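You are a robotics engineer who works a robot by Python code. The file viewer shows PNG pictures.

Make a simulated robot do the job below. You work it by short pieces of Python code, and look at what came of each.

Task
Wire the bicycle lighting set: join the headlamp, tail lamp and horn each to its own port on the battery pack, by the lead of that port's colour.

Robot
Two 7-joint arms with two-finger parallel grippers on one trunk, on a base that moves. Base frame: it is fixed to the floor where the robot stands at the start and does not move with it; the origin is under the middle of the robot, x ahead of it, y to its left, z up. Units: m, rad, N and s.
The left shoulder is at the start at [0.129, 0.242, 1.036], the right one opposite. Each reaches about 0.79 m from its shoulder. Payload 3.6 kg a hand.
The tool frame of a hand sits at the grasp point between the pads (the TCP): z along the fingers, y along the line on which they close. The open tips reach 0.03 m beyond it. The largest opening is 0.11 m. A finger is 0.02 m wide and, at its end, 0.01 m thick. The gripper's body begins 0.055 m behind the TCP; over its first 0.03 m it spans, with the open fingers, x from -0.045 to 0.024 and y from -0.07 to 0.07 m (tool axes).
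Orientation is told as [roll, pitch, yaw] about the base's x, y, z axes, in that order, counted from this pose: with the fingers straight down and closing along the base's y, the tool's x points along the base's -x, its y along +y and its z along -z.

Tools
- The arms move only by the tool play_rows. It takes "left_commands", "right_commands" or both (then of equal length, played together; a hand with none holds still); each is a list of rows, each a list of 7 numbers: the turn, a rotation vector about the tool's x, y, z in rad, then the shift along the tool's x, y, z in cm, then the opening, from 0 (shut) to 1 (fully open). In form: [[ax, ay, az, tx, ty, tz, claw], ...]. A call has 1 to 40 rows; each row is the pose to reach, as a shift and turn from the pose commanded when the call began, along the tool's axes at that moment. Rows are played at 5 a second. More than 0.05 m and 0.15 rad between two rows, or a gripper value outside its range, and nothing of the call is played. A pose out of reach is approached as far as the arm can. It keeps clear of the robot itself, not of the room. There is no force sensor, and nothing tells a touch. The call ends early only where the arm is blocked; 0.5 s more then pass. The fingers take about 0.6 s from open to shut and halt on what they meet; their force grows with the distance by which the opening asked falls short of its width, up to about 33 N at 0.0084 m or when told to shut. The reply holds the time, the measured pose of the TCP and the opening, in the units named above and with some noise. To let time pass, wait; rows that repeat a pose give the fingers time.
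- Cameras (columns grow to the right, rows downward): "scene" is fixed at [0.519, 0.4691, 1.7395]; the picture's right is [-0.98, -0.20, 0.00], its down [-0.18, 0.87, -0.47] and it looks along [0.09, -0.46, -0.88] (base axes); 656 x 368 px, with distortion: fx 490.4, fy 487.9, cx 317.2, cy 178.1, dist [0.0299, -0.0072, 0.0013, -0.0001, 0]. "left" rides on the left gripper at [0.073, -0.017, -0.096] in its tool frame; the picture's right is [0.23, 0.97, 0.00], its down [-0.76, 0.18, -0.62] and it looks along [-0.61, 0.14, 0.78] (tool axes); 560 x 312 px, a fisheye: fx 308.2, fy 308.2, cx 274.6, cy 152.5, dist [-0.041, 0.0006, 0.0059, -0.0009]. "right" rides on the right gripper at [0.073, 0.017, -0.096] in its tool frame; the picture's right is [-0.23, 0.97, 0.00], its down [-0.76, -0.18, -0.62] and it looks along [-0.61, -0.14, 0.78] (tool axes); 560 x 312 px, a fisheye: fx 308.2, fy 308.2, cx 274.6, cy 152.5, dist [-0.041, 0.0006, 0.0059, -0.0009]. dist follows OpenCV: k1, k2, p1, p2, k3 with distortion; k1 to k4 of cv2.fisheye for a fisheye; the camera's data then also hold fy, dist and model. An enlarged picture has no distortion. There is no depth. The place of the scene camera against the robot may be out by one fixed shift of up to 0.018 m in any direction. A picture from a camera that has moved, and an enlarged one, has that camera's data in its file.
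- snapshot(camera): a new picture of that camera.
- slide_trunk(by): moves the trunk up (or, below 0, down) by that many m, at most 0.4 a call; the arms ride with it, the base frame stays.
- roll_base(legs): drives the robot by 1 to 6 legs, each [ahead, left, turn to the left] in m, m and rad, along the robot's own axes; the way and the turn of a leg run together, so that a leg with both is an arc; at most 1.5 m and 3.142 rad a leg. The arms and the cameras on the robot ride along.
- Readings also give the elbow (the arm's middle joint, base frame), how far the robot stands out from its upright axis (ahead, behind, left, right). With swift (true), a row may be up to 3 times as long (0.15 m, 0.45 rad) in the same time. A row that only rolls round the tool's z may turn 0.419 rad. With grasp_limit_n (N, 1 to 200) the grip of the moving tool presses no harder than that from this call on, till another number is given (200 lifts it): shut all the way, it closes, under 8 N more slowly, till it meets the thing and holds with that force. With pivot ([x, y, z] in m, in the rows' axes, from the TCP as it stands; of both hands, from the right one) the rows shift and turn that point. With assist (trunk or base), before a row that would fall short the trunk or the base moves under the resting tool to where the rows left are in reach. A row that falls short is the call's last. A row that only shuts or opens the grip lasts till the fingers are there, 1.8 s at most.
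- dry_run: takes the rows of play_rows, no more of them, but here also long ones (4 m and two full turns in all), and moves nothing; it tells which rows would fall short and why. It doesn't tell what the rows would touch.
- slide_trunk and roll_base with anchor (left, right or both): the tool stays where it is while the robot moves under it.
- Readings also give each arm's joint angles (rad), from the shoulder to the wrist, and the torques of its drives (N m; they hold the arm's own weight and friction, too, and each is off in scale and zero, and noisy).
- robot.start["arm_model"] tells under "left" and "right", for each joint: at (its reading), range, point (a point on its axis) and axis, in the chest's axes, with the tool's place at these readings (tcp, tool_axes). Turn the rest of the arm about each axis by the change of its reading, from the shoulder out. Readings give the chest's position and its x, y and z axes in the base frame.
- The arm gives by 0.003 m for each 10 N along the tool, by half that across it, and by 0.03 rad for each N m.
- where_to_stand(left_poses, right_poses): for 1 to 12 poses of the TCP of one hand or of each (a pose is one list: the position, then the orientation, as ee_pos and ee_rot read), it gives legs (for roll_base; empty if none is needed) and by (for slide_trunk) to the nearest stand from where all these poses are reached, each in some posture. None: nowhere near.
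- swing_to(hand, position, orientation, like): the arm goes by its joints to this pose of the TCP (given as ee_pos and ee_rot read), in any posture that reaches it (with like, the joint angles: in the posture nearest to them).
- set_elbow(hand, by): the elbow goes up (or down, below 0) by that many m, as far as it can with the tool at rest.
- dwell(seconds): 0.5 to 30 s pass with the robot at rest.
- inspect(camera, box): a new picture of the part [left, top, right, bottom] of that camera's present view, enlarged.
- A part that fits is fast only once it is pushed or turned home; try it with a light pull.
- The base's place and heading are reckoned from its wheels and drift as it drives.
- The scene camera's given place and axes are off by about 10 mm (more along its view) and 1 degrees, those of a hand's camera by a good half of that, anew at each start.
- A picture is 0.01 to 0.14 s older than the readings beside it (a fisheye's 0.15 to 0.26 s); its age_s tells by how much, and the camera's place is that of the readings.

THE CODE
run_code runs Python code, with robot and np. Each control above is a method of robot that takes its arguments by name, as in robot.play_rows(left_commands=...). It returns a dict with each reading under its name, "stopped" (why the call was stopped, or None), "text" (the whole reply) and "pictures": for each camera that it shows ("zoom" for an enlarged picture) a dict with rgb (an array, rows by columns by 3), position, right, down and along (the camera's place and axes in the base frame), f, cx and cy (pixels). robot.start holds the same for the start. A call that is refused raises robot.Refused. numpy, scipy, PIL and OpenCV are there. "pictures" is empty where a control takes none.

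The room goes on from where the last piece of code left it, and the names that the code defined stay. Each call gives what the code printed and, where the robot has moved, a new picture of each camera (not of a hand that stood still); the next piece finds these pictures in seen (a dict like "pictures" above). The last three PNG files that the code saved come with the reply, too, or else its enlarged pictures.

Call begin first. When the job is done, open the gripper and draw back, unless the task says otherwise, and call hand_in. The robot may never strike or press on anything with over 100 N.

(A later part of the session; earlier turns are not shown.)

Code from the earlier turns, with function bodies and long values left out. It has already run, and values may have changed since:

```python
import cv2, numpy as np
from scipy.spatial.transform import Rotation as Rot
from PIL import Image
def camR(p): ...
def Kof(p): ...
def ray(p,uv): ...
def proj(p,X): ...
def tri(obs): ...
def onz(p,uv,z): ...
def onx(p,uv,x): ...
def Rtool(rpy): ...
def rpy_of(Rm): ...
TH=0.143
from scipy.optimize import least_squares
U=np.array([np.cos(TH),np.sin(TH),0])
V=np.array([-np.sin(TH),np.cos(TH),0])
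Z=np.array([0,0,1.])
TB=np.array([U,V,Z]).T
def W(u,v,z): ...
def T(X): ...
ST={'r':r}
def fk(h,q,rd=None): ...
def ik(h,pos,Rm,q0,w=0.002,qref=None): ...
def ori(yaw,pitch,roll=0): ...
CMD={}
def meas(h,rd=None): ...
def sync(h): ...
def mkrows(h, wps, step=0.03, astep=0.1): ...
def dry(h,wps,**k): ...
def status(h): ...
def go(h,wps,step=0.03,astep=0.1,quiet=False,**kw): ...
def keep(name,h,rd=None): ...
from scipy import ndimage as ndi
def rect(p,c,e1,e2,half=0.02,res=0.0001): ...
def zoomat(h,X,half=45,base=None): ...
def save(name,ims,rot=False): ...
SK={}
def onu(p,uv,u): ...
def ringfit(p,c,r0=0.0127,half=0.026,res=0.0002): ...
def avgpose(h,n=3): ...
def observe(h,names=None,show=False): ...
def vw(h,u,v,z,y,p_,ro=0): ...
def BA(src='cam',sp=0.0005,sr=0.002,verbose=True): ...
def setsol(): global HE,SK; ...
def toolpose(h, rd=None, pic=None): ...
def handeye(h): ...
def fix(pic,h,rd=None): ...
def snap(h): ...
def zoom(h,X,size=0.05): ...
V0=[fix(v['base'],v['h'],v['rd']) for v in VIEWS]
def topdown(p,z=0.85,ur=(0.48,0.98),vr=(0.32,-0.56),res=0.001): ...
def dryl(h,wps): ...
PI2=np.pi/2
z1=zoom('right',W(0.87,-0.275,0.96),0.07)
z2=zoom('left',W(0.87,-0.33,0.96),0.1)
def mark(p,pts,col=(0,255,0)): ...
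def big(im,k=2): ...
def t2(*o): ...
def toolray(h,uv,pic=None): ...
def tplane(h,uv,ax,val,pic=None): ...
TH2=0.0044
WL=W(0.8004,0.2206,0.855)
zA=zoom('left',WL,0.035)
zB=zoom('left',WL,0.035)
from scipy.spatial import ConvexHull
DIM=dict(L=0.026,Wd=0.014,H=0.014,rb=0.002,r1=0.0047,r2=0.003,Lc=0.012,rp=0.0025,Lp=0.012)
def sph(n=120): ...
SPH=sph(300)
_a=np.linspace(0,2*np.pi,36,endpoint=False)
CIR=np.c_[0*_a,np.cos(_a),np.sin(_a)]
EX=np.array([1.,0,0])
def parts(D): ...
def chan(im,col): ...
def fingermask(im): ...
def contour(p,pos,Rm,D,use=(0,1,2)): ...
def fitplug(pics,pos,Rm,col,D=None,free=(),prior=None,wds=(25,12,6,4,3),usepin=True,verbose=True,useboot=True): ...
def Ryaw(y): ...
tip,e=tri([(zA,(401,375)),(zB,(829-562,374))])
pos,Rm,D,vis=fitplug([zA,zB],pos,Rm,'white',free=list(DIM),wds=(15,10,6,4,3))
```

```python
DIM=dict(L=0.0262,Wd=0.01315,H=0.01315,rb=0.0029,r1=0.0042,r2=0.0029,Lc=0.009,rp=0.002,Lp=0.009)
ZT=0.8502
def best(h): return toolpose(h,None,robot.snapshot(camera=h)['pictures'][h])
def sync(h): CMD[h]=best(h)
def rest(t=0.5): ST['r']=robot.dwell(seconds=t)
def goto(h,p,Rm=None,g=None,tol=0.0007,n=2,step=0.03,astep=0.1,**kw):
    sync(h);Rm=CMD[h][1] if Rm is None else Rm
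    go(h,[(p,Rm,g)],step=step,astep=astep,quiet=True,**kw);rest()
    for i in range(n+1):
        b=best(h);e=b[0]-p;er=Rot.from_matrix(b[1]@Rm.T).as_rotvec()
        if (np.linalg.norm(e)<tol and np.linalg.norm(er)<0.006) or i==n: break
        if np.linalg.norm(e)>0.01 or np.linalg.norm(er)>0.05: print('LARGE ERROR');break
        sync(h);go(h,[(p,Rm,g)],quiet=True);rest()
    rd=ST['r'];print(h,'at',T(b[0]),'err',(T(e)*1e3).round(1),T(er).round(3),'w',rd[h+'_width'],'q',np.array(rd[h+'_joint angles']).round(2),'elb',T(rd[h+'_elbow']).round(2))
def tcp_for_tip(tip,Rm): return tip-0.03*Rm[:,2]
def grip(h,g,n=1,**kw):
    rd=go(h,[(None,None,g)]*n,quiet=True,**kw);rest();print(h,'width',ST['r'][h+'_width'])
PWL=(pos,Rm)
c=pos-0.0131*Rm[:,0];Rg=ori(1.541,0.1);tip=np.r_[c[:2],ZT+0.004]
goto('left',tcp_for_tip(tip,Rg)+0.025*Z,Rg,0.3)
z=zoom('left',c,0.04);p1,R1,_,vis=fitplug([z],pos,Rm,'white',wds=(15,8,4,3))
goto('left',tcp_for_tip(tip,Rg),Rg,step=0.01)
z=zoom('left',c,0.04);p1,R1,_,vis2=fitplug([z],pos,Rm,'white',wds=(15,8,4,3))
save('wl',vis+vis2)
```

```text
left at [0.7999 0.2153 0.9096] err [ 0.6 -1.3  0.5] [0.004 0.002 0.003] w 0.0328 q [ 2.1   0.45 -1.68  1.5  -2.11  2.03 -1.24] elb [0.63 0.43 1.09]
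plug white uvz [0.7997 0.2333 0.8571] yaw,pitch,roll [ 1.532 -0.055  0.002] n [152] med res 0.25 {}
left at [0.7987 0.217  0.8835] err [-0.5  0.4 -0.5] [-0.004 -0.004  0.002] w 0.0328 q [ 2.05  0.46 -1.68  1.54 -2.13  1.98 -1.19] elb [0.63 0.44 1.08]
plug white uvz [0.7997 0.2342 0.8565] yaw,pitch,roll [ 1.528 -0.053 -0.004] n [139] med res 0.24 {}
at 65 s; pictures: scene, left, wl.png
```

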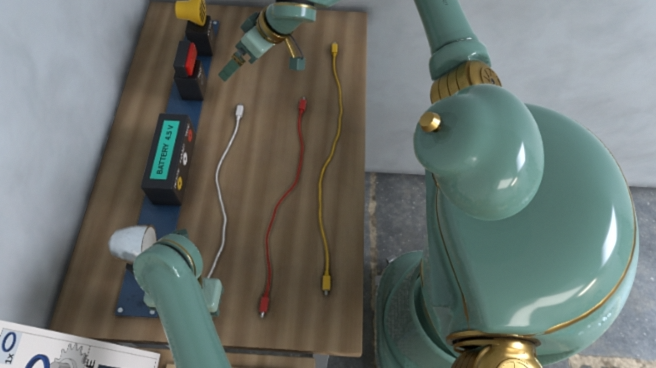

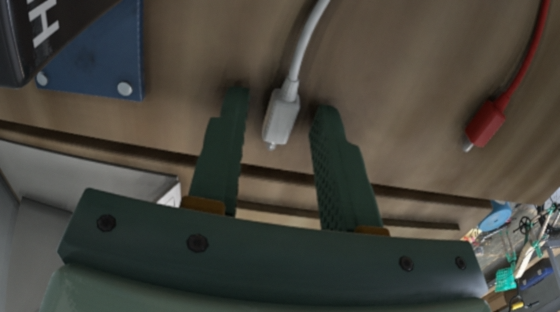

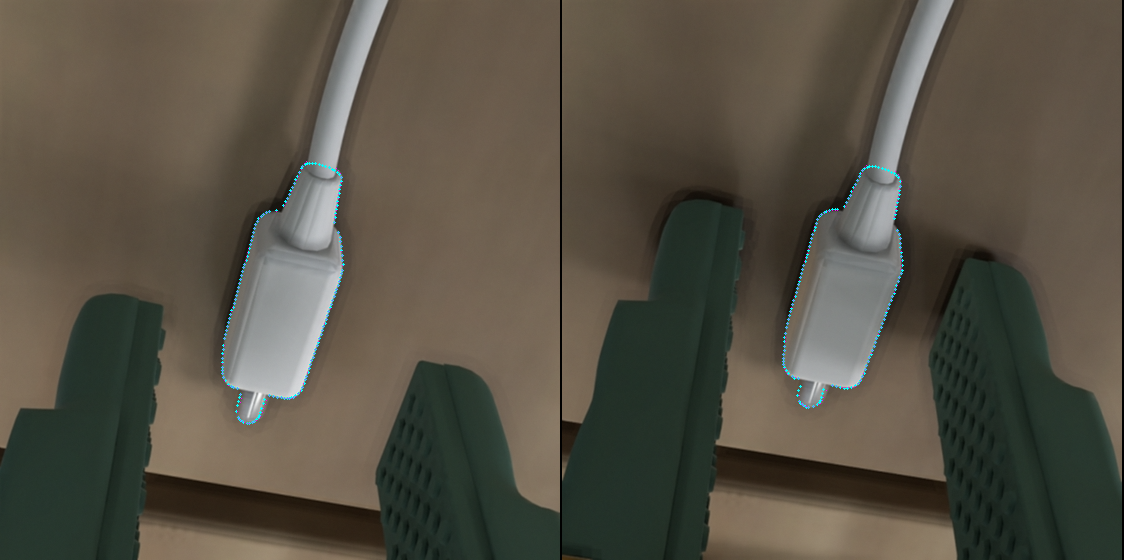

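```python
grip('left',0.0,grasp_limit_n=15)
sync('left');p0,R0_=CMD['left']
go('left',[(p0+0.008*Z,None,None),(p0+0.008*Z-0.04*U-0.012*V,None,None)],step=0.012);rest()
z=zoom('left',c-0.04*U-0.012*V+0.008*Z,0.04)
save('wl',z['rgb'])
```

```text
left width 0.0123
left t 68.5 uvz [0.7594 0.2037 0.892 ] err mm [ 1.4 -0.2 -0.2] rot err [ 0.002 -0.002 -0.002] w 0.0123 q [ 2.06  0.49 -1.66  1.7  -2.12  2.01 -1.06] elb [0.63 0.44 1.08] stop None
at 69 s; pictures: scene, left, wl.png
```

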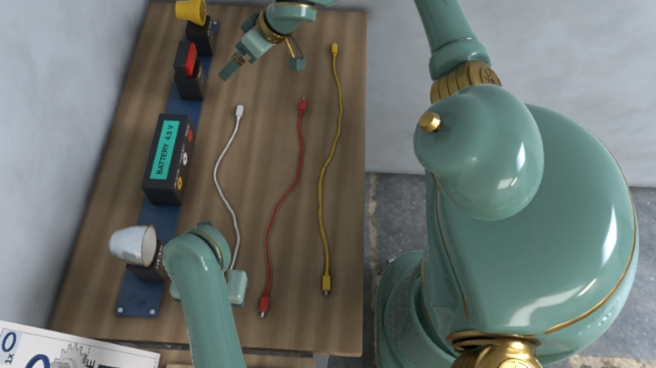

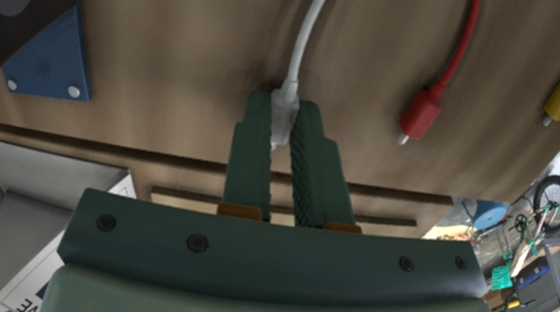

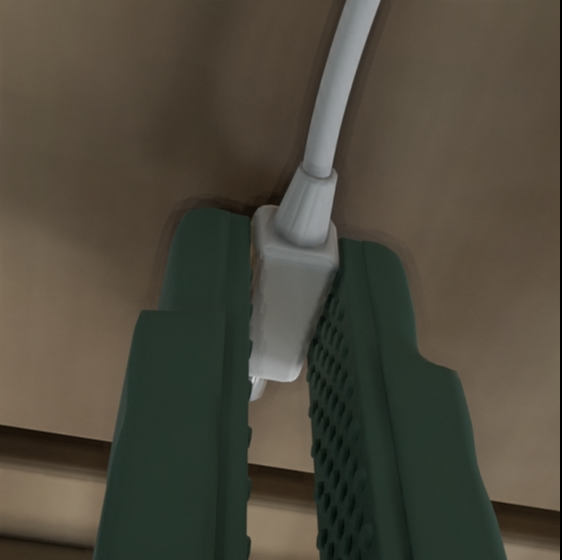

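```python
go('left',[(p0+0.0005*Z-0.04*U-0.012*V,None,None)],step=0.005);rest()
grip('left',0.3)
def flatprior(p2,R2,D): return np.r_[(p2[2]-ZT-0.0065)/0.0002,R2[2,0]/0.001,R2[2,1]/0.002]
pos=PWL[0]-0.04*U-0.012*V;Rm=PWL[1]
z=zoom('left',pos-0.013*Rm[:,0],0.04);pos,Rm,_,vis=fitplug([z],pos,Rm,'white',prior=flatprior,wds=(25,15,8,4,3))
PITCH=0.5
def yawof(Rm): return np.arctan2(Rm[:,0]@V,Rm[:,0]@U)
def grasppose(pos,Rm,back=0.0125,hz=0.0064,pitch=None):
    y=yawof(Rm);Rg=ori(y,pitch or PITCH);tip=pos-back*Ryaw(y)[:,0];tip[2]=ZT+hz
    return tcp_for_tip(tip,Rg),Rg
pg,Rg=grasppose(pos,Rm)
sync('left');go('left',[(CMD['left'][0]+0.02*Z,None,None)],quiet=True)
goto('left',pg+0.02*Z,Rg)
z2=zoom('left',pos-0.013*Rm[:,0],0.04);pos,Rm,_,vis=fitplug([z,z2],pos,Rm,'white',prior=flatprior,wds=(25,15,8,4,3))
save('wl',vis)
```

```text
left t 69.7 uvz [0.7588 0.2035 0.8839] err mm [ 0.8 -0.3 -0.8] rot err [ 0.002 -0.002 -0.   ] w 0.0122 q [ 2.05  0.49 -1.66  1.7  -2.13  2.   -1.05] elb [0.63 0.45 1.08] stop None
left width 0.033
plug white uvz [0.7603 0.2205 0.8565] yaw,pitch,roll [ 1.55  -0.     0.001] n [133] med res 0.21 {}
left at [0.7598 0.1941 0.9032] err [0.1 0.4 0.3] [-0.002  0.     0.   ] w 0.033 q [ 2.24  0.21 -1.93  1.55 -2.18  2.23 -1.16] elb [0.64 0.36 1.13]
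plug white uvz [0.7603 0.2201 0.8572] yaw,pitch,roll [ 1.552 -0.     0.009] n [142, 113] med res 0.44 {}
at 75 s; pictures: scene, left, wl.png
```

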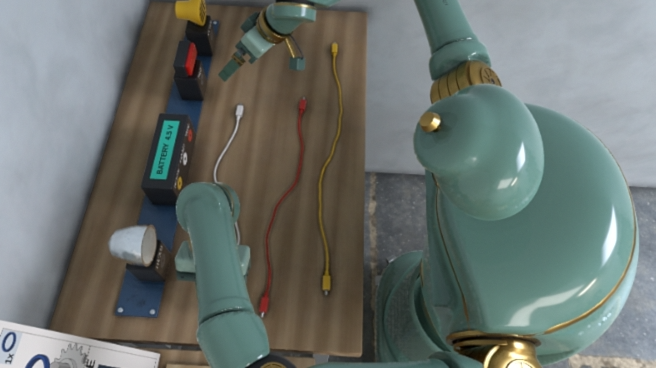

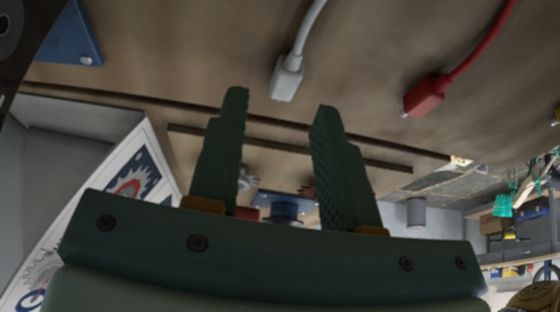

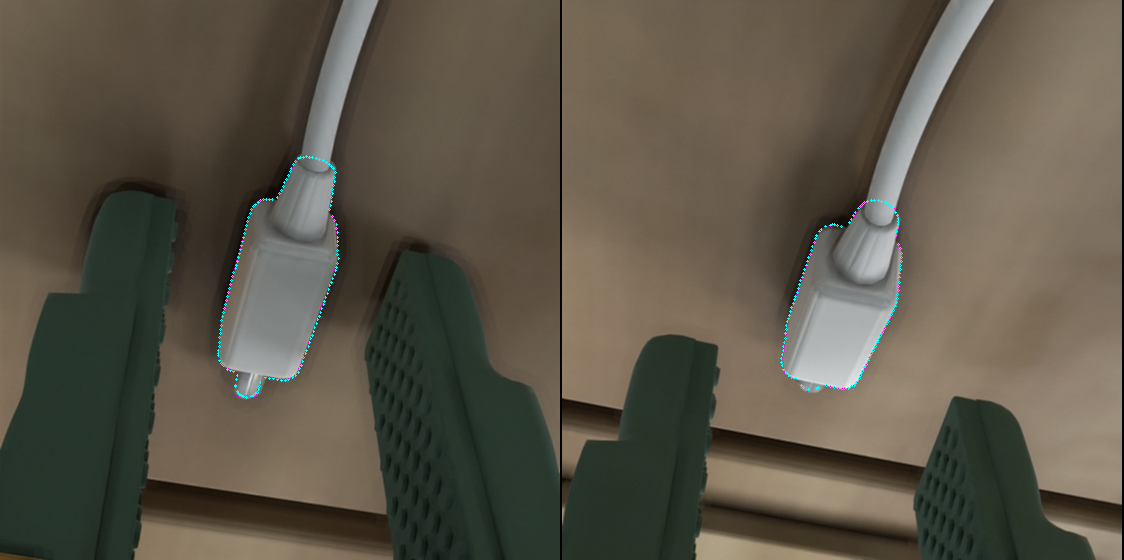

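```python
pg,Rg=grasppose(pos,Rm)
goto('left',pg,Rg,step=0.008)
z=zoom('left',pos-0.013*Rm[:,0],0.035);pos,Rm,_,vis=fitplug([z],pos,Rm,'white',prior=flatprior,wds=(15,8,4,3))
def rel(tool,pos,Rm): return tool[1].T@(pos-tool[0]),tool[1].T@Rm
def world(tool,ih): return tool[0]+tool[1]@ih[0],tool[1]@ih[1]
IH={}
IH['left']=rel(z['tool'],pos,Rm);print(IH['left'])
grip('left',0.0,grasp_limit_n=10)
grip('left',0.0,grasp_limit_n=200)
sync('left');go('left',[(CMD['left'][0]+0.05*Z,None,None)],step=0.015);rest()
pw,Rw=world(best('left'),IH['left'])
z2=zoom('left',pw-0.013*Rw[:,0],0.035);pw,Rw=world(z2['tool'],IH['left'])
def overlay(p,pos,Rm):
    im=p['rgb'].copy()
    for k,i,j,s_,q,nr in contour(p,pos,Rm,DIM): cv2.circle(im,(int(round(q[0])),int(round(q[1]))),1,(0,255,255),-1)
    return im
save('wl',vis+[overlay(z2,pw,Rw)])
```

```text
left at [0.7593 0.1934 0.8831] err [-0.5  0.2  0.2] [-0.002  0.001 -0.   ] w 0.033 q [ 2.19  0.21 -1.93  1.55 -2.19  2.2  -1.12] elb [0.64 0.36 1.12]
plug white uvz [0.7595 0.2207 0.8573] yaw,pitch,roll [ 1.553 -0.     0.001] n [110] med res 0.18 {}
(array([-0.0117,  0.0003,  0.0357]), array([[-0.8788,  0.0021, -0.4772],
       [ 0.0021,  1.    ,  0.0006],
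       [ 0.4772, -0.0005, -0.8788]]))
left width 0.0126
left width 0.0116
left t 82.3 uvz [0.7592 0.1921 0.9342] err mm [ 0.  -1.   1.5] rot err [-0.    -0.     0.001] w 0.0116 q [ 2.28  0.2  -1.93  1.52 -2.17  2.28 -1.22] elb [0.63 0.36 1.15] stop None
at 83 s; pictures: scene, left, wl.png
```

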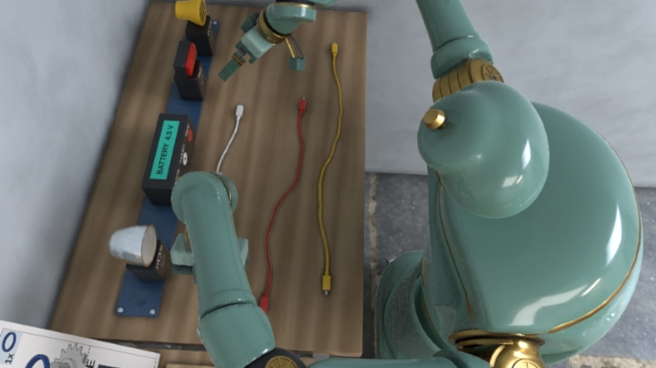

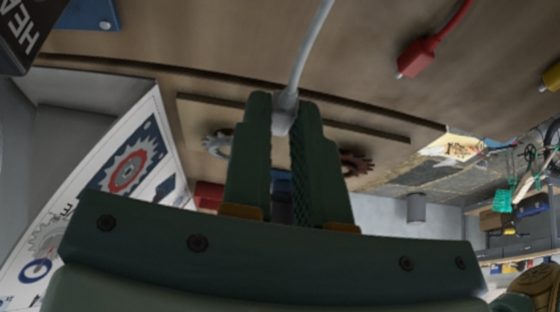

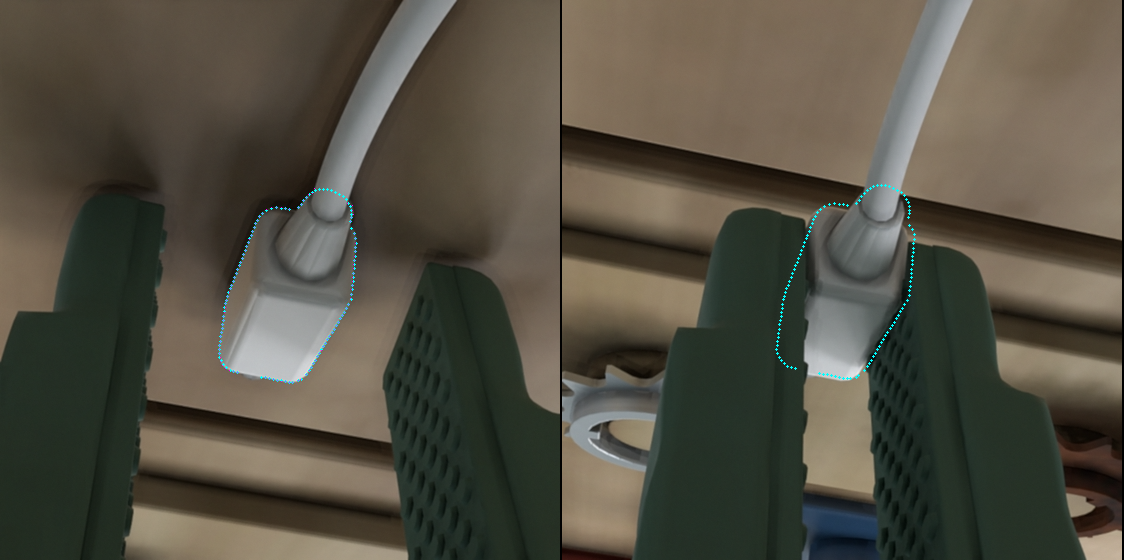

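```python
NS=Ryaw(TH2)[:,0]
def tool_for(h,pos,Rm):
    ih=IH[h];Rt=Rm@ih[1].T;return pos-Rt@ih[0],Rt
IH['left']=(IH['left'][0]*np.array([1,0,1]),IH['left'][1])
sync('left')
a_=tool_for('left',W(0.78,0.175,0.908),Ryaw(0.8));b_=tool_for('left',W(0.80,0.135,0.903),Ryaw(TH2))
go('left',[(*a_,None),(*b_,None)],step=0.02,astep=0.08);rest()
goto('left',*tool_for('left',SK['head']-0.024*NS,Ryaw(TH2)),step=0.015)
sync('right')
dry('right',[(W(0.74,-0.2,0.99),ori(0,0.55),None),(W(0.775,-0.02,0.965),ori(0.45,0.6),None)])
```

```text
left t 87.3 uvz [0.7725 0.1362 0.9288] err mm [-0.2  1.3 -0. ] rot err [-0.001 -0.002  0.003] w 0.0117 q [ 2.25  0.39 -1.8   1.92 -2.27  1.62 -2.06] elb [0.62 0.41 1.14] stop None
left at [0.8147 0.1363 0.9254] err [ 0.3  1.3 -0.4] [-0.002  0.007 -0.006] w 0.0116 q [ 2.21  0.36 -1.81  1.74 -2.23  1.55 -2.18] elb [0.63 0.41 1.13]
dry 13 every row is in reach
at 92 s; pictures: scene, left
```

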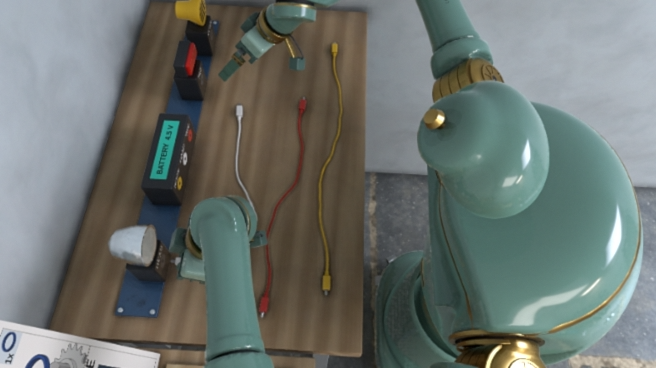

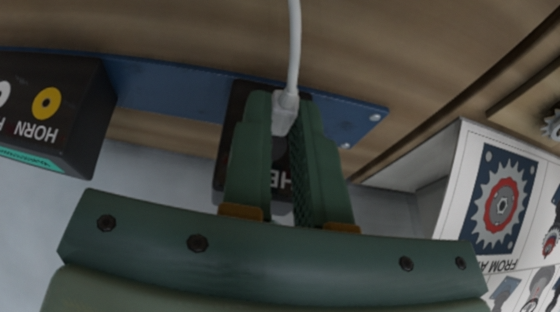

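```python
go('right',[(W(0.74,-0.2,0.99),ori(0,0.55),None),(W(0.815,-0.06,0.99),ori(0.35,0.35),None)]);rest()
def both(h,n,size=0.03,ov=True):
    o='right' if h=='left' else 'left'
    z1=zoom(h,SK[n]-0.012*NS,size);z2=zoom(o,SK[n]-0.012*NS,size)
    pw,Rw=world(z1['tool'],IH[h]);ims=[]
    for z in (z1,z2):
        if z is None: continue
        im=overlay(z,pw,Rw) if ov else z['rgb'].copy()
        if ov:
            for rr in (0.0033,0.0126):
                for q in proj(z,SK[n]+CIR@Ryaw(TH2).T*rr): cv2.circle(im,(int(round(q[0])),int(round(q[1]))),1,(0,255,0),-1)
        ims.append(im)
    save('both',ims);print('model: plug front rel. socket mm',(Ryaw(TH2).T@(pw-SK[n])*1e3).round(1),'ypr',Rot.from_matrix(Ryaw(TH2).T@Rw).as_euler('ZYX').round(3))
    return z1,z2
z1,z2=both('left','head')
```

```text
right t 94.4 uvz [ 0.8135 -0.0601  0.988 ] err mm [-1.5 -0.1 -2. ] rot err [-0.002  0.005 -0.003] w 0.1099 q [ 2.44  0.6  -1.91  1.71 -1.77  1.48 -2.85] elb [ 0.58 -0.31  1.17] stop None
model: plug front rel. socket mm [-24.4   0.8   0. ] ypr [-0.007  0.007 -0.002]
at 95 s; pictures: scene, right, both.png
```

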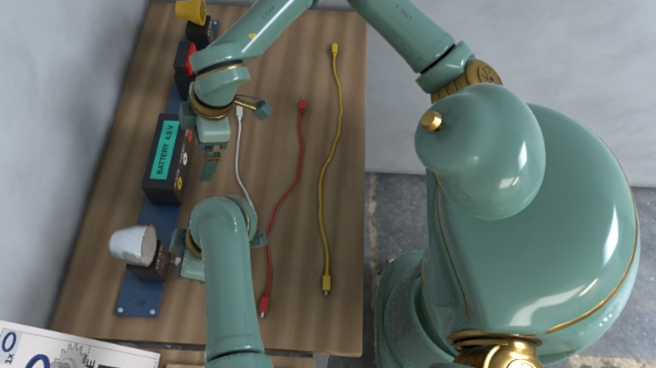

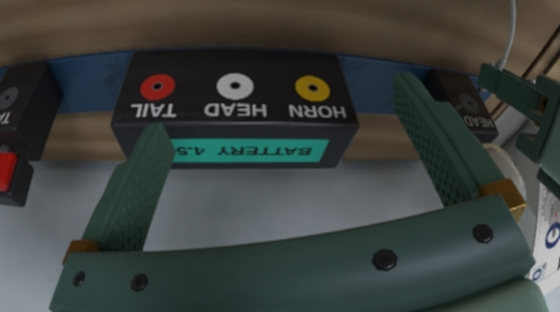

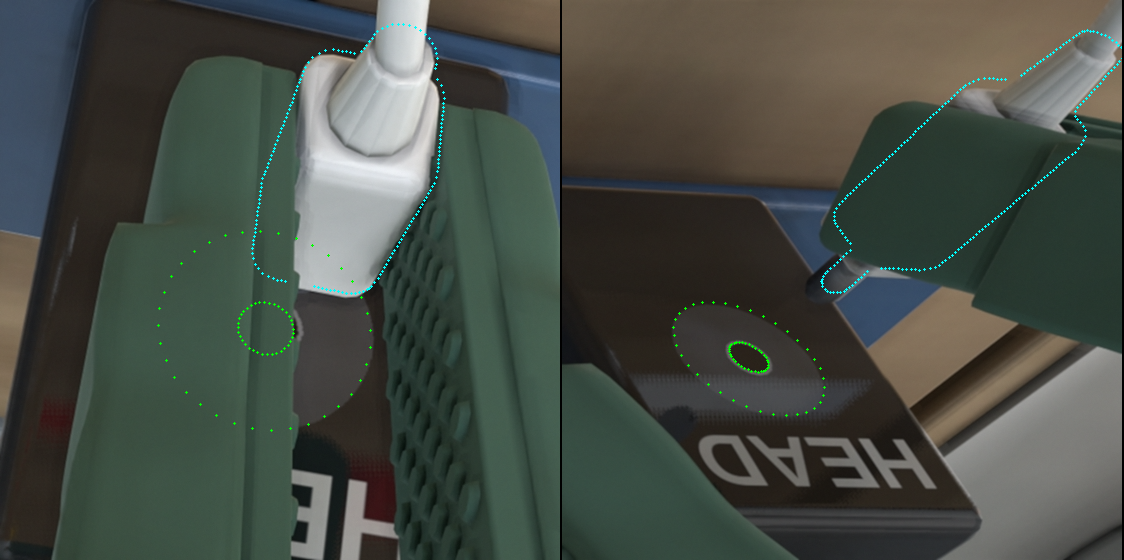

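```python
sync('left');p,Rm=tool_for('left',SK['head']-0.014*NS,Ryaw(TH2))
go('left',[(p,Rm,None)],step=0.004);rest()
z1,z2=both('left','head',0.02)
save('both',[np.array(Image.open('both.png'))[:,:,:3],z2['rgb']])
print(ST['r']['left_joint torques'])
```

```text
left t 95.8 uvz [0.8277 0.1342 0.9238] err mm [ 3.3 -0.8 -2. ] rot err [ 0.004 -0.003  0.004] w 0.0116 q [ 2.22  0.35 -1.82  1.7  -2.23  1.56 -2.19] elb [0.63 0.4  1.13] stop None
model: plug front rel. socket mm [-12.3  -0.3  -1.1] ypr [ 0.004 -0.004  0.004]
[16.34, 0.16, 8.08, -2.59, -0.37, -0.24, -0.12]
at 96 s; pictures: scene, left, both.png
```

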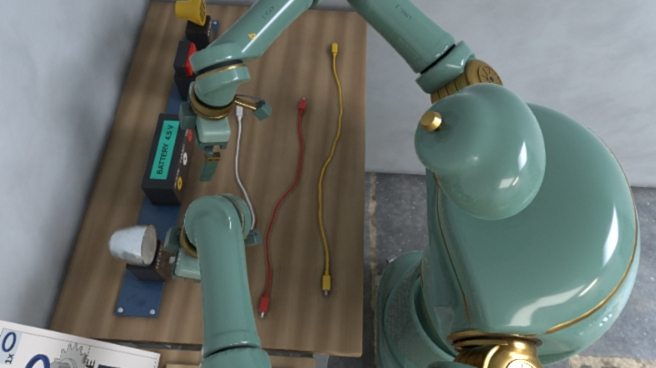

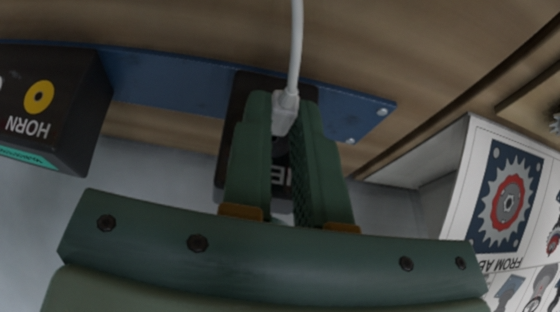

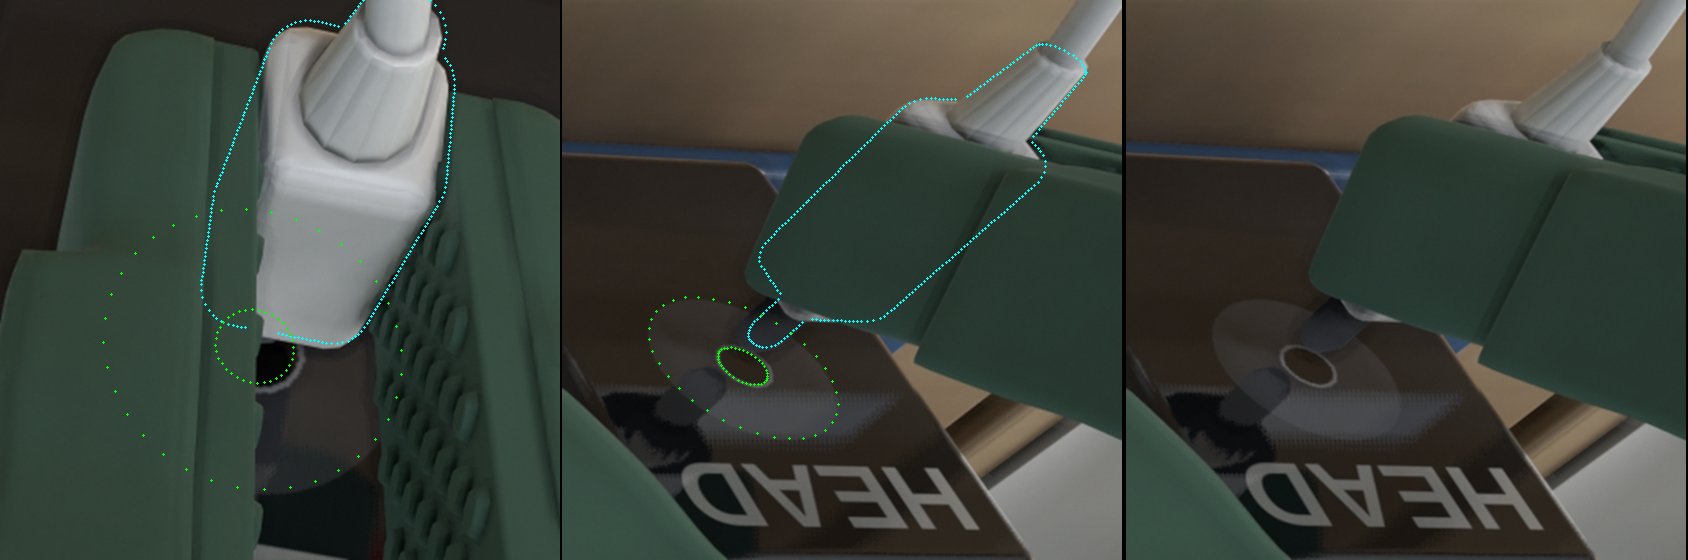

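```python
SV=Ryaw(TH2)[:,1]
def nudge(h,du=0,dv=0,dz=0,step=0.002,wait=0.5):
    go(h,[(CMD[h][0]+(du*NS+dv*SV+dz*Z)*1e-3,None,None)],step=step,quiet=True);rest(wait)
    pw,Rw=world(best(h),IH[h])
    print('nudge',du,dv,dz,'-> plug front',(Ryaw(TH2).T@(pw-SK[CUR])*1e3).round(1),'tau',ST['r'][h+'_joint torques'],'w',ST['r'][h+'_width'])
def look(h,n,size=0.02):
    z1,z2=both(h,n,size)
    if z2 is not None: save('both',[np.array(Image.open('both.png'))[:,:,:3],z2['rgb']])
    return z1,z2
CUR='head'
nudge('left',1.5,1.0,1.3)
z1,z2=look('left','head')
```

```text
nudge 1.5 1.0 1.3 -> plug front [-11.4   0.8   0.1] tau [16.38, -0.05, 8.09, -2.53, -0.37, -0.29, -0.11] w 0.0116
model: plug front rel. socket mm [-11.4   0.8   0.1] ypr [ 0.004 -0.003  0.005]
at 97 s; pictures: scene, both.png
```

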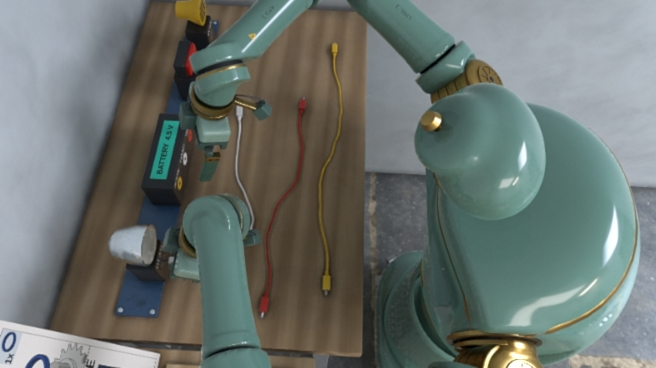

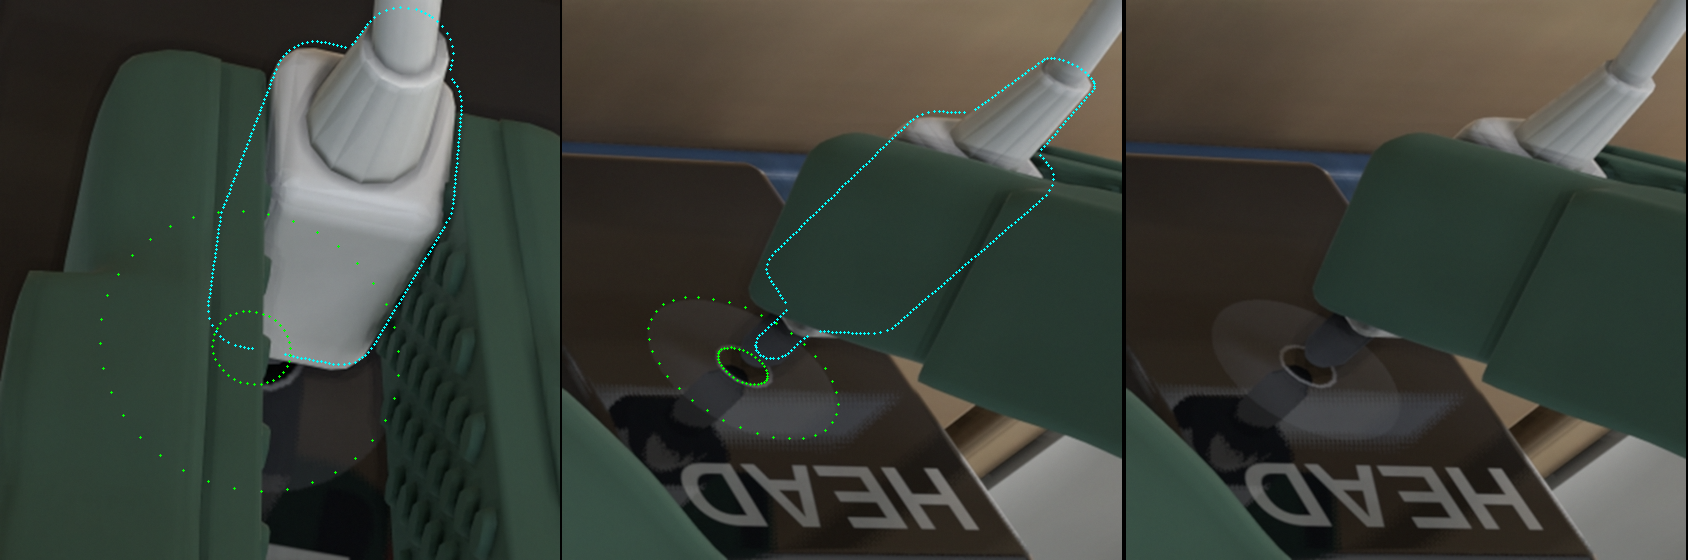

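```python
def jac(h,pt):
    rd=ST['r'];q=np.array(rd[h+'_joint angles'],float);p0,R0_,_=fk(h,q);loc=R0_.T@(pt-p0);J=np.zeros((3,7))
    for i in range(7):
        dq=q.copy();dq[i]+=1e-4;p1,R1,_=fk(h,dq);J[:,i]=(p1+R1@loc-pt)/1e-4
    return J
def force(h,tau0):
    J=jac(h,world(best(h),IH[h])[0]);dt=np.array(ST['r'][h+'_joint torques'])-tau0
    return T(np.linalg.lstsq(J.T,dt,rcond=None)[0]).round(1)
tau0=np.array(ST['r']['left_joint torques'])
for i in range(3):
    nudge('left',2.5);print('  F',force('left',tau0))
z1,z2=look('left','head')
```

```text
nudge 2.5 0 0 -> plug front [-9.7  0.9  0.3] tau [15.81, 0.23, 7.88, -2.54, -0.32, -0.34, -0.11] w 0.0116
  F [ 0.9 -0.  -1.2]
nudge 2.5 0 0 -> plug front [-7.7  0.3 -0. ] tau [16.62, 0.46, 7.85, -3.27, -0.89, -0.61, -0.07] w 0.0116
  F [ 3.9 -0.5 -1. ]
nudge 2.5 0 0 -> plug front [-6.4  0.3 -0.5] tau [17.78, 1.18, 8.23, -4.29, -1.46, -0.89, -0.06] w 0.0116
  F [ 7.2 -0.5 -0.1]
model: plug front rel. socket mm [-6.4  0.3 -0.5] ypr [0.004 0.005 0.004]
at 101 s; pictures: scene, left, both.png
```

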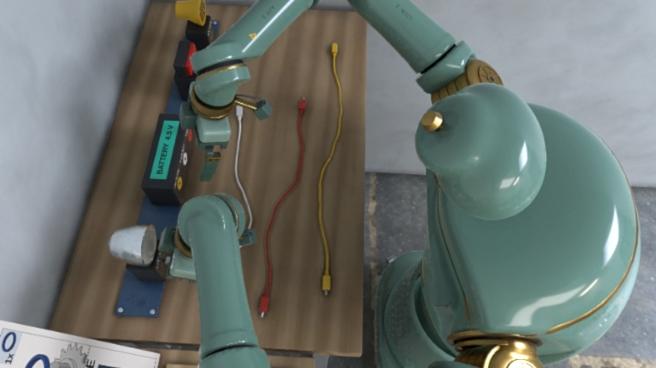

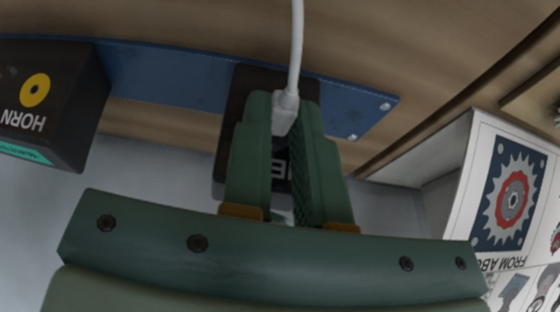

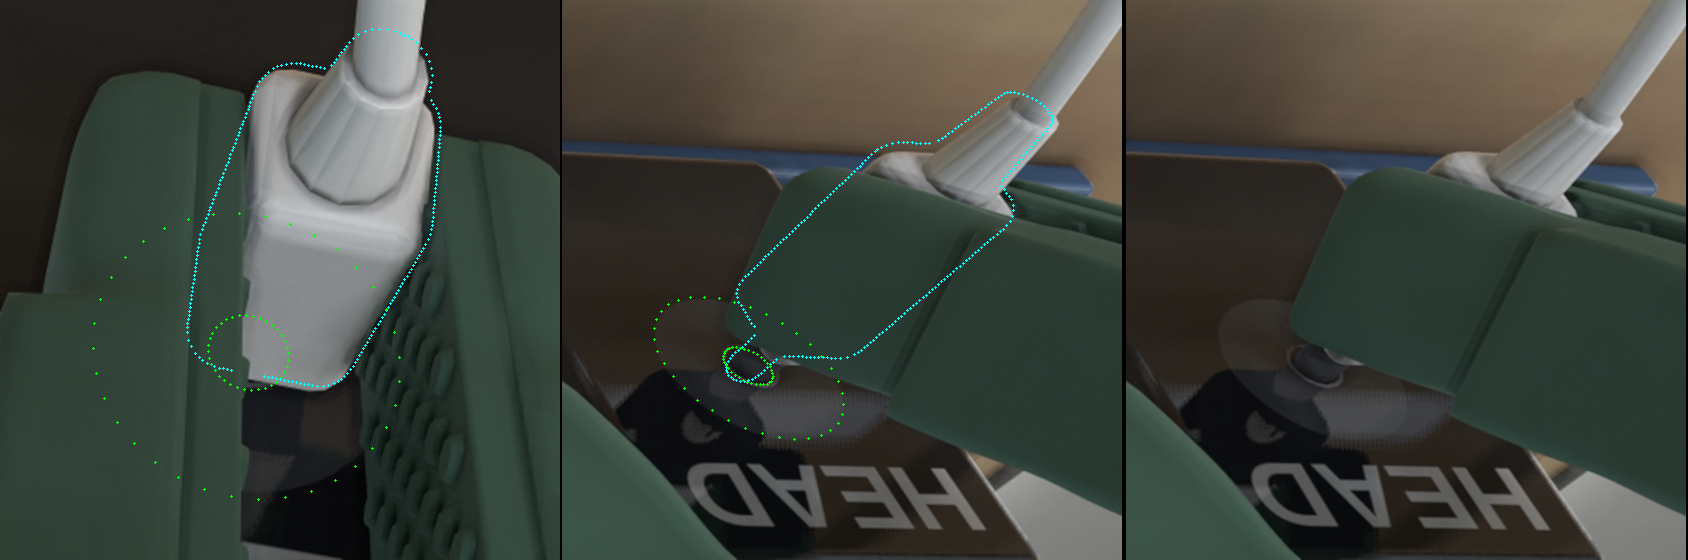

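```python
for i in range(5):
    nudge('left',2.0);F=force('left',tau0);print('  F',F)
    if F[0]>18: break
z1,z2=look('left','head')
```

```text
nudge 2.0 0 0 -> plug front [-5.7  0.4 -0.1] tau [17.82, 1.37, 8.4, -4.9, -1.73, -1.28, -0.12] w 0.0116
  F [11.2 -2.  -1.4]
nudge 2.0 0 0 -> plug front [-5.1  0.5 -0.3] tau [18.31, 1.59, 8.51, -5.83, -2.25, -1.65, -0.13] w 0.0116
  F [15.5 -3.3 -2.1]
nudge 2.0 0 0 -> plug front [-1.3  1.1 -0.1] tau [18.33, 1.37, 8.59, -5.39, -1.98, -1.42, -0.12] w 0.0116
  F [11.6 -1.8 -0.3]
nudge 2.0 0 0 -> plug front [-0.1  0.2  0.4] tau [18.61, 1.74, 8.6, -5.66, -2.23, -1.67, -0.11] w 0.0116
  F [16.  -3.6 -2.3]
nudge 2.0 0 0 -> plug front [-0.1  0.4 -0.2] tau [19.37, 2.37, 8.73, -7.31, -3.07, -2.27, -0.12] w 0.0116
  F [20.1 -3.3 -1.1]
model: plug front rel. socket mm [-0.1  0.4 -0.2] ypr [0.004 0.014 0.005]
at 106 s; pictures: scene, left, both.png
```

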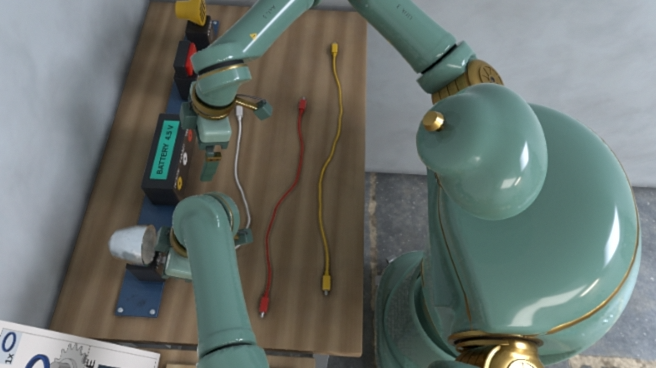

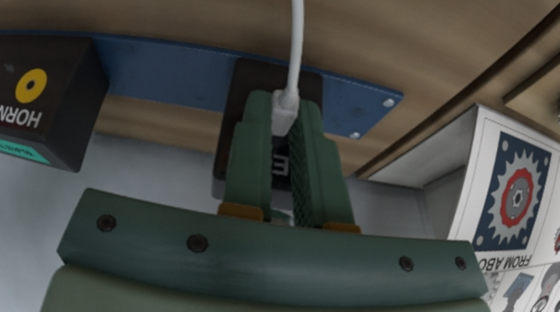

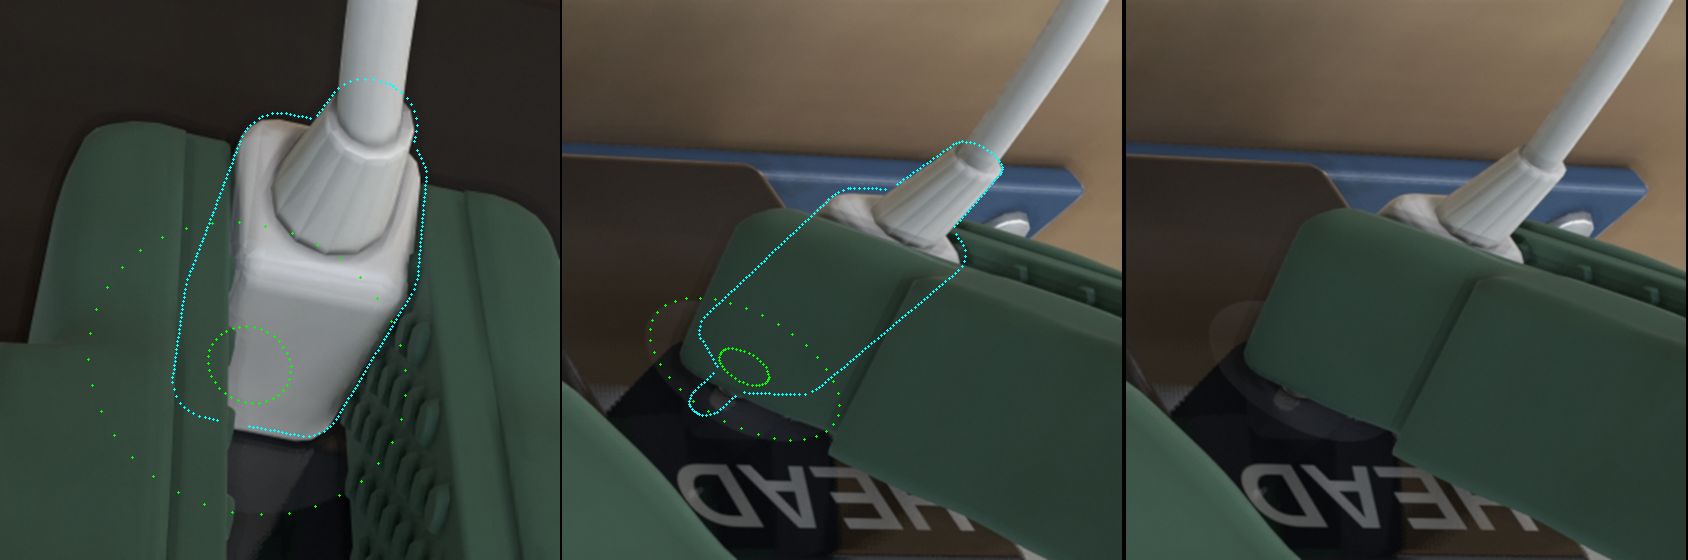

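```python
for d in (-3,-3,-1.5):
    nudge('left',d);print('  F',force('left',tau0))
```

```text
nudge -3 0 0 -> plug front [-0.1  0.6  0.2] tau [18.32, 1.3, 8.82, -5.34, -1.97, -1.55, -0.14] w 0.0116
  F [11.5 -2.2  0. ]
nudge -3 0 0 -> plug front [ 0.3 -0.1 -0.4] tau [17.28, 0.83, 8.72, -3.4, -0.91, -0.74, -0.13] w 0.0116
  F [ 4.1 -0.6  0.4]
nudge -1.5 0 0 -> plug front [ 0.4  0.2 -0.2] tau [16.85, 0.11, 8.58, -2.49, -0.41, -0.36, -0.13] w 0.0116
  F [-0.7  0.2  1.3]
at 109 s; pictures: scene
```

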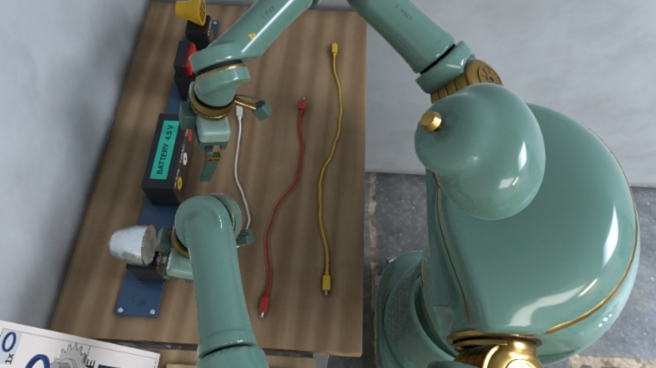

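```python
nudge('left',-1.5);print('  F',force('left',tau0))
nudge('left',1.7);print('  F',force('left',tau0))
grip('left',0.3)
zz=zoom('left',SK['head']-0.012*NS,0.03)
sync('left');p,Rm=CMD['left']
go('left',[(p-0.03*Rm[:,2],None,None),(p-0.05*Rm[:,2]-0.02*U+0.02*Z,None,None)],step=0.012);rest()
def check(n,col,hs=('left','right'),size=0.03):
    zs=[z for z in (zoom(h,SK[n]-0.012*NS,size) for h in hs) if z is not None]
    pw,Rw,_,vis=fitplug(zs,SK[n],Ryaw(TH2),col,usepin=False,wds=(12,8,4,3),verbose=False)
    print(n,'plug front rel socket',(Ryaw(TH2).T@(pw-SK[n])*1e3).round(1),Rot.from_matrix(Ryaw(TH2).T@Rw).as_euler('ZYX').round(3))
    save('chk',[z['rgb'] for z in zs]+vis[-1:])
check('head','white')
```

```text
nudge -1.5 0 0 -> plug front [-0.1  0.4  0.1] tau [16.13, -0.69, 8.44, -1.18, 0.39, 0.16, -0.11] w 0.0116
  F [-5.1  0.4  1. ]
nudge 1.7 0 0 -> plug front [0.1 0.8 0. ] tau [16.46, -0.41, 8.3, -1.82, 0.09, -0.02, -0.1] w 0.0116
  F [-3.7  0.7  1.3]
left width 0.0324
left t 113.5 uvz [0.7939 0.1354 0.9908] err mm [0.9 1.  0.7] rot err [-0.002  0.002 -0.001] w 0.0324 q [ 2.37  0.37 -1.76  1.78 -2.13  1.66 -2.22] elb [0.61 0.41 1.17] stop None
head plug front rel socket [ 1.   0.8 -0.7] [-0.002  0.005  0.019]
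at 114 s; pictures: scene, left, chk.png
```

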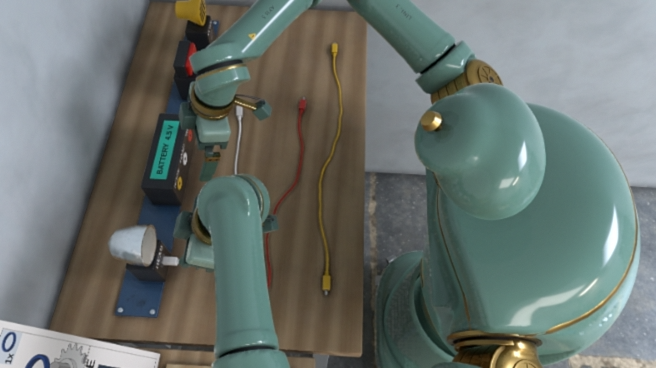

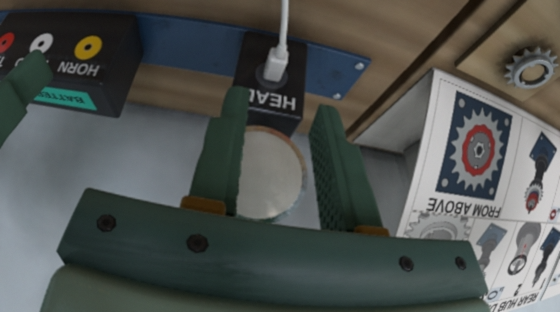

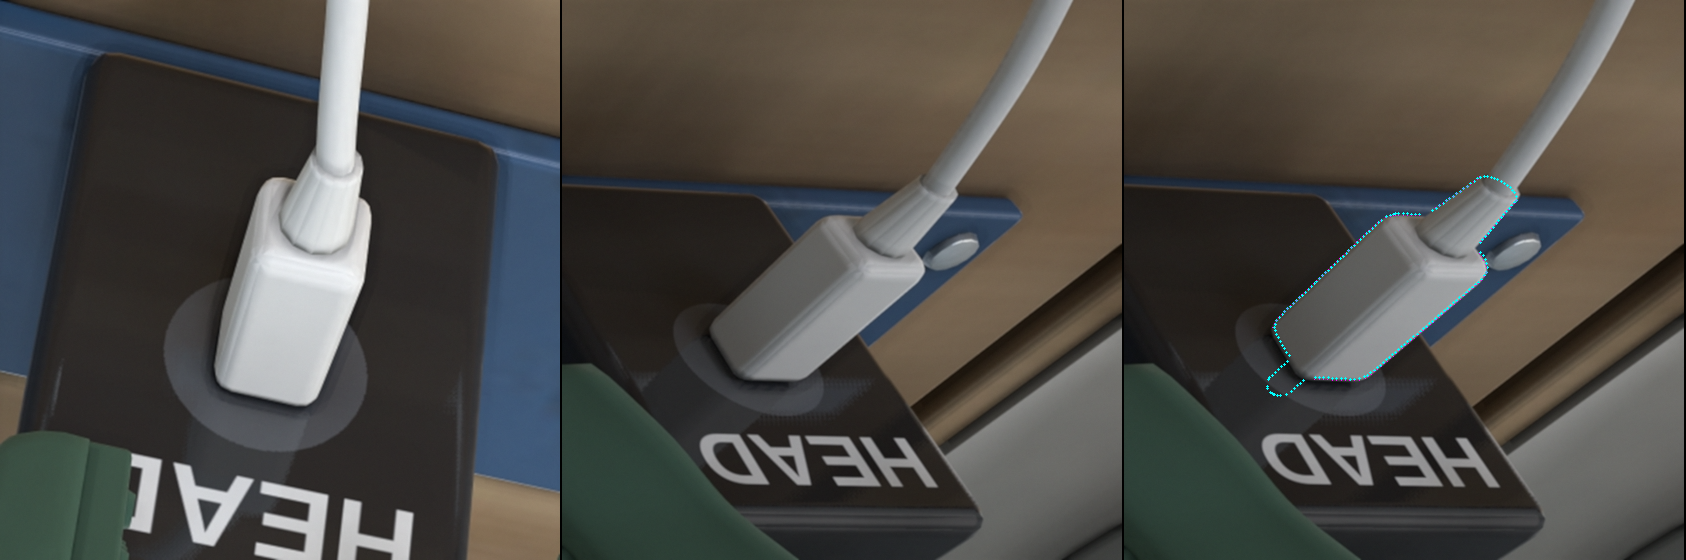

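```python
sync('left');go('left',[(W(0.70,0.22,1.03),ori(0,0.5),None)])
sync('right');go('right',[(W(0.75,-0.15,1.0),ori(0,0.4),0.3)]);rest()
WR=W(0.785,-0.228,0.857)
zA=zoom('right',WR,0.04)
go('right',[(W(0.775,-0.2,0.94),ori(-PI2,0.5),0.3)]);rest()
zB=zoom('right',WR,0.04)
save('wr',[zA['rgb'],zB['rgb']])
```

```text
left t 115.5 uvz [0.7025 0.2189 1.0311] err mm [ 2.5 -1.1  1.1] rot err [-0.002  0.003 -0.001] w 0.0324 q [ 2.55  0.7  -1.71  2.18 -2.04  1.78 -2.23] elb [0.55 0.5  1.19] stop None
right t 116.7 uvz [ 0.7506 -0.1488  0.9998] err mm [ 0.6  1.2 -0.2] rot err [-0.003 -0.006  0.002] w 0.0336 q [ 2.62  0.89 -1.98  2.05 -1.94  1.61 -2.52] elb [ 0.51 -0.39  1.17] stop None
right t 120.8 uvz [ 0.7777 -0.1985  0.9412] err mm [2.7 1.5 1.2] rot err [-0.002  0.005 -0.001] w 0.0336 q [ 2.46  0.57 -2.16  1.68 -2.13  2.1  -1.37] elb [ 0.58 -0.31  1.17] stop None
at 121 s; pictures: scene, right, left, wr.png
```

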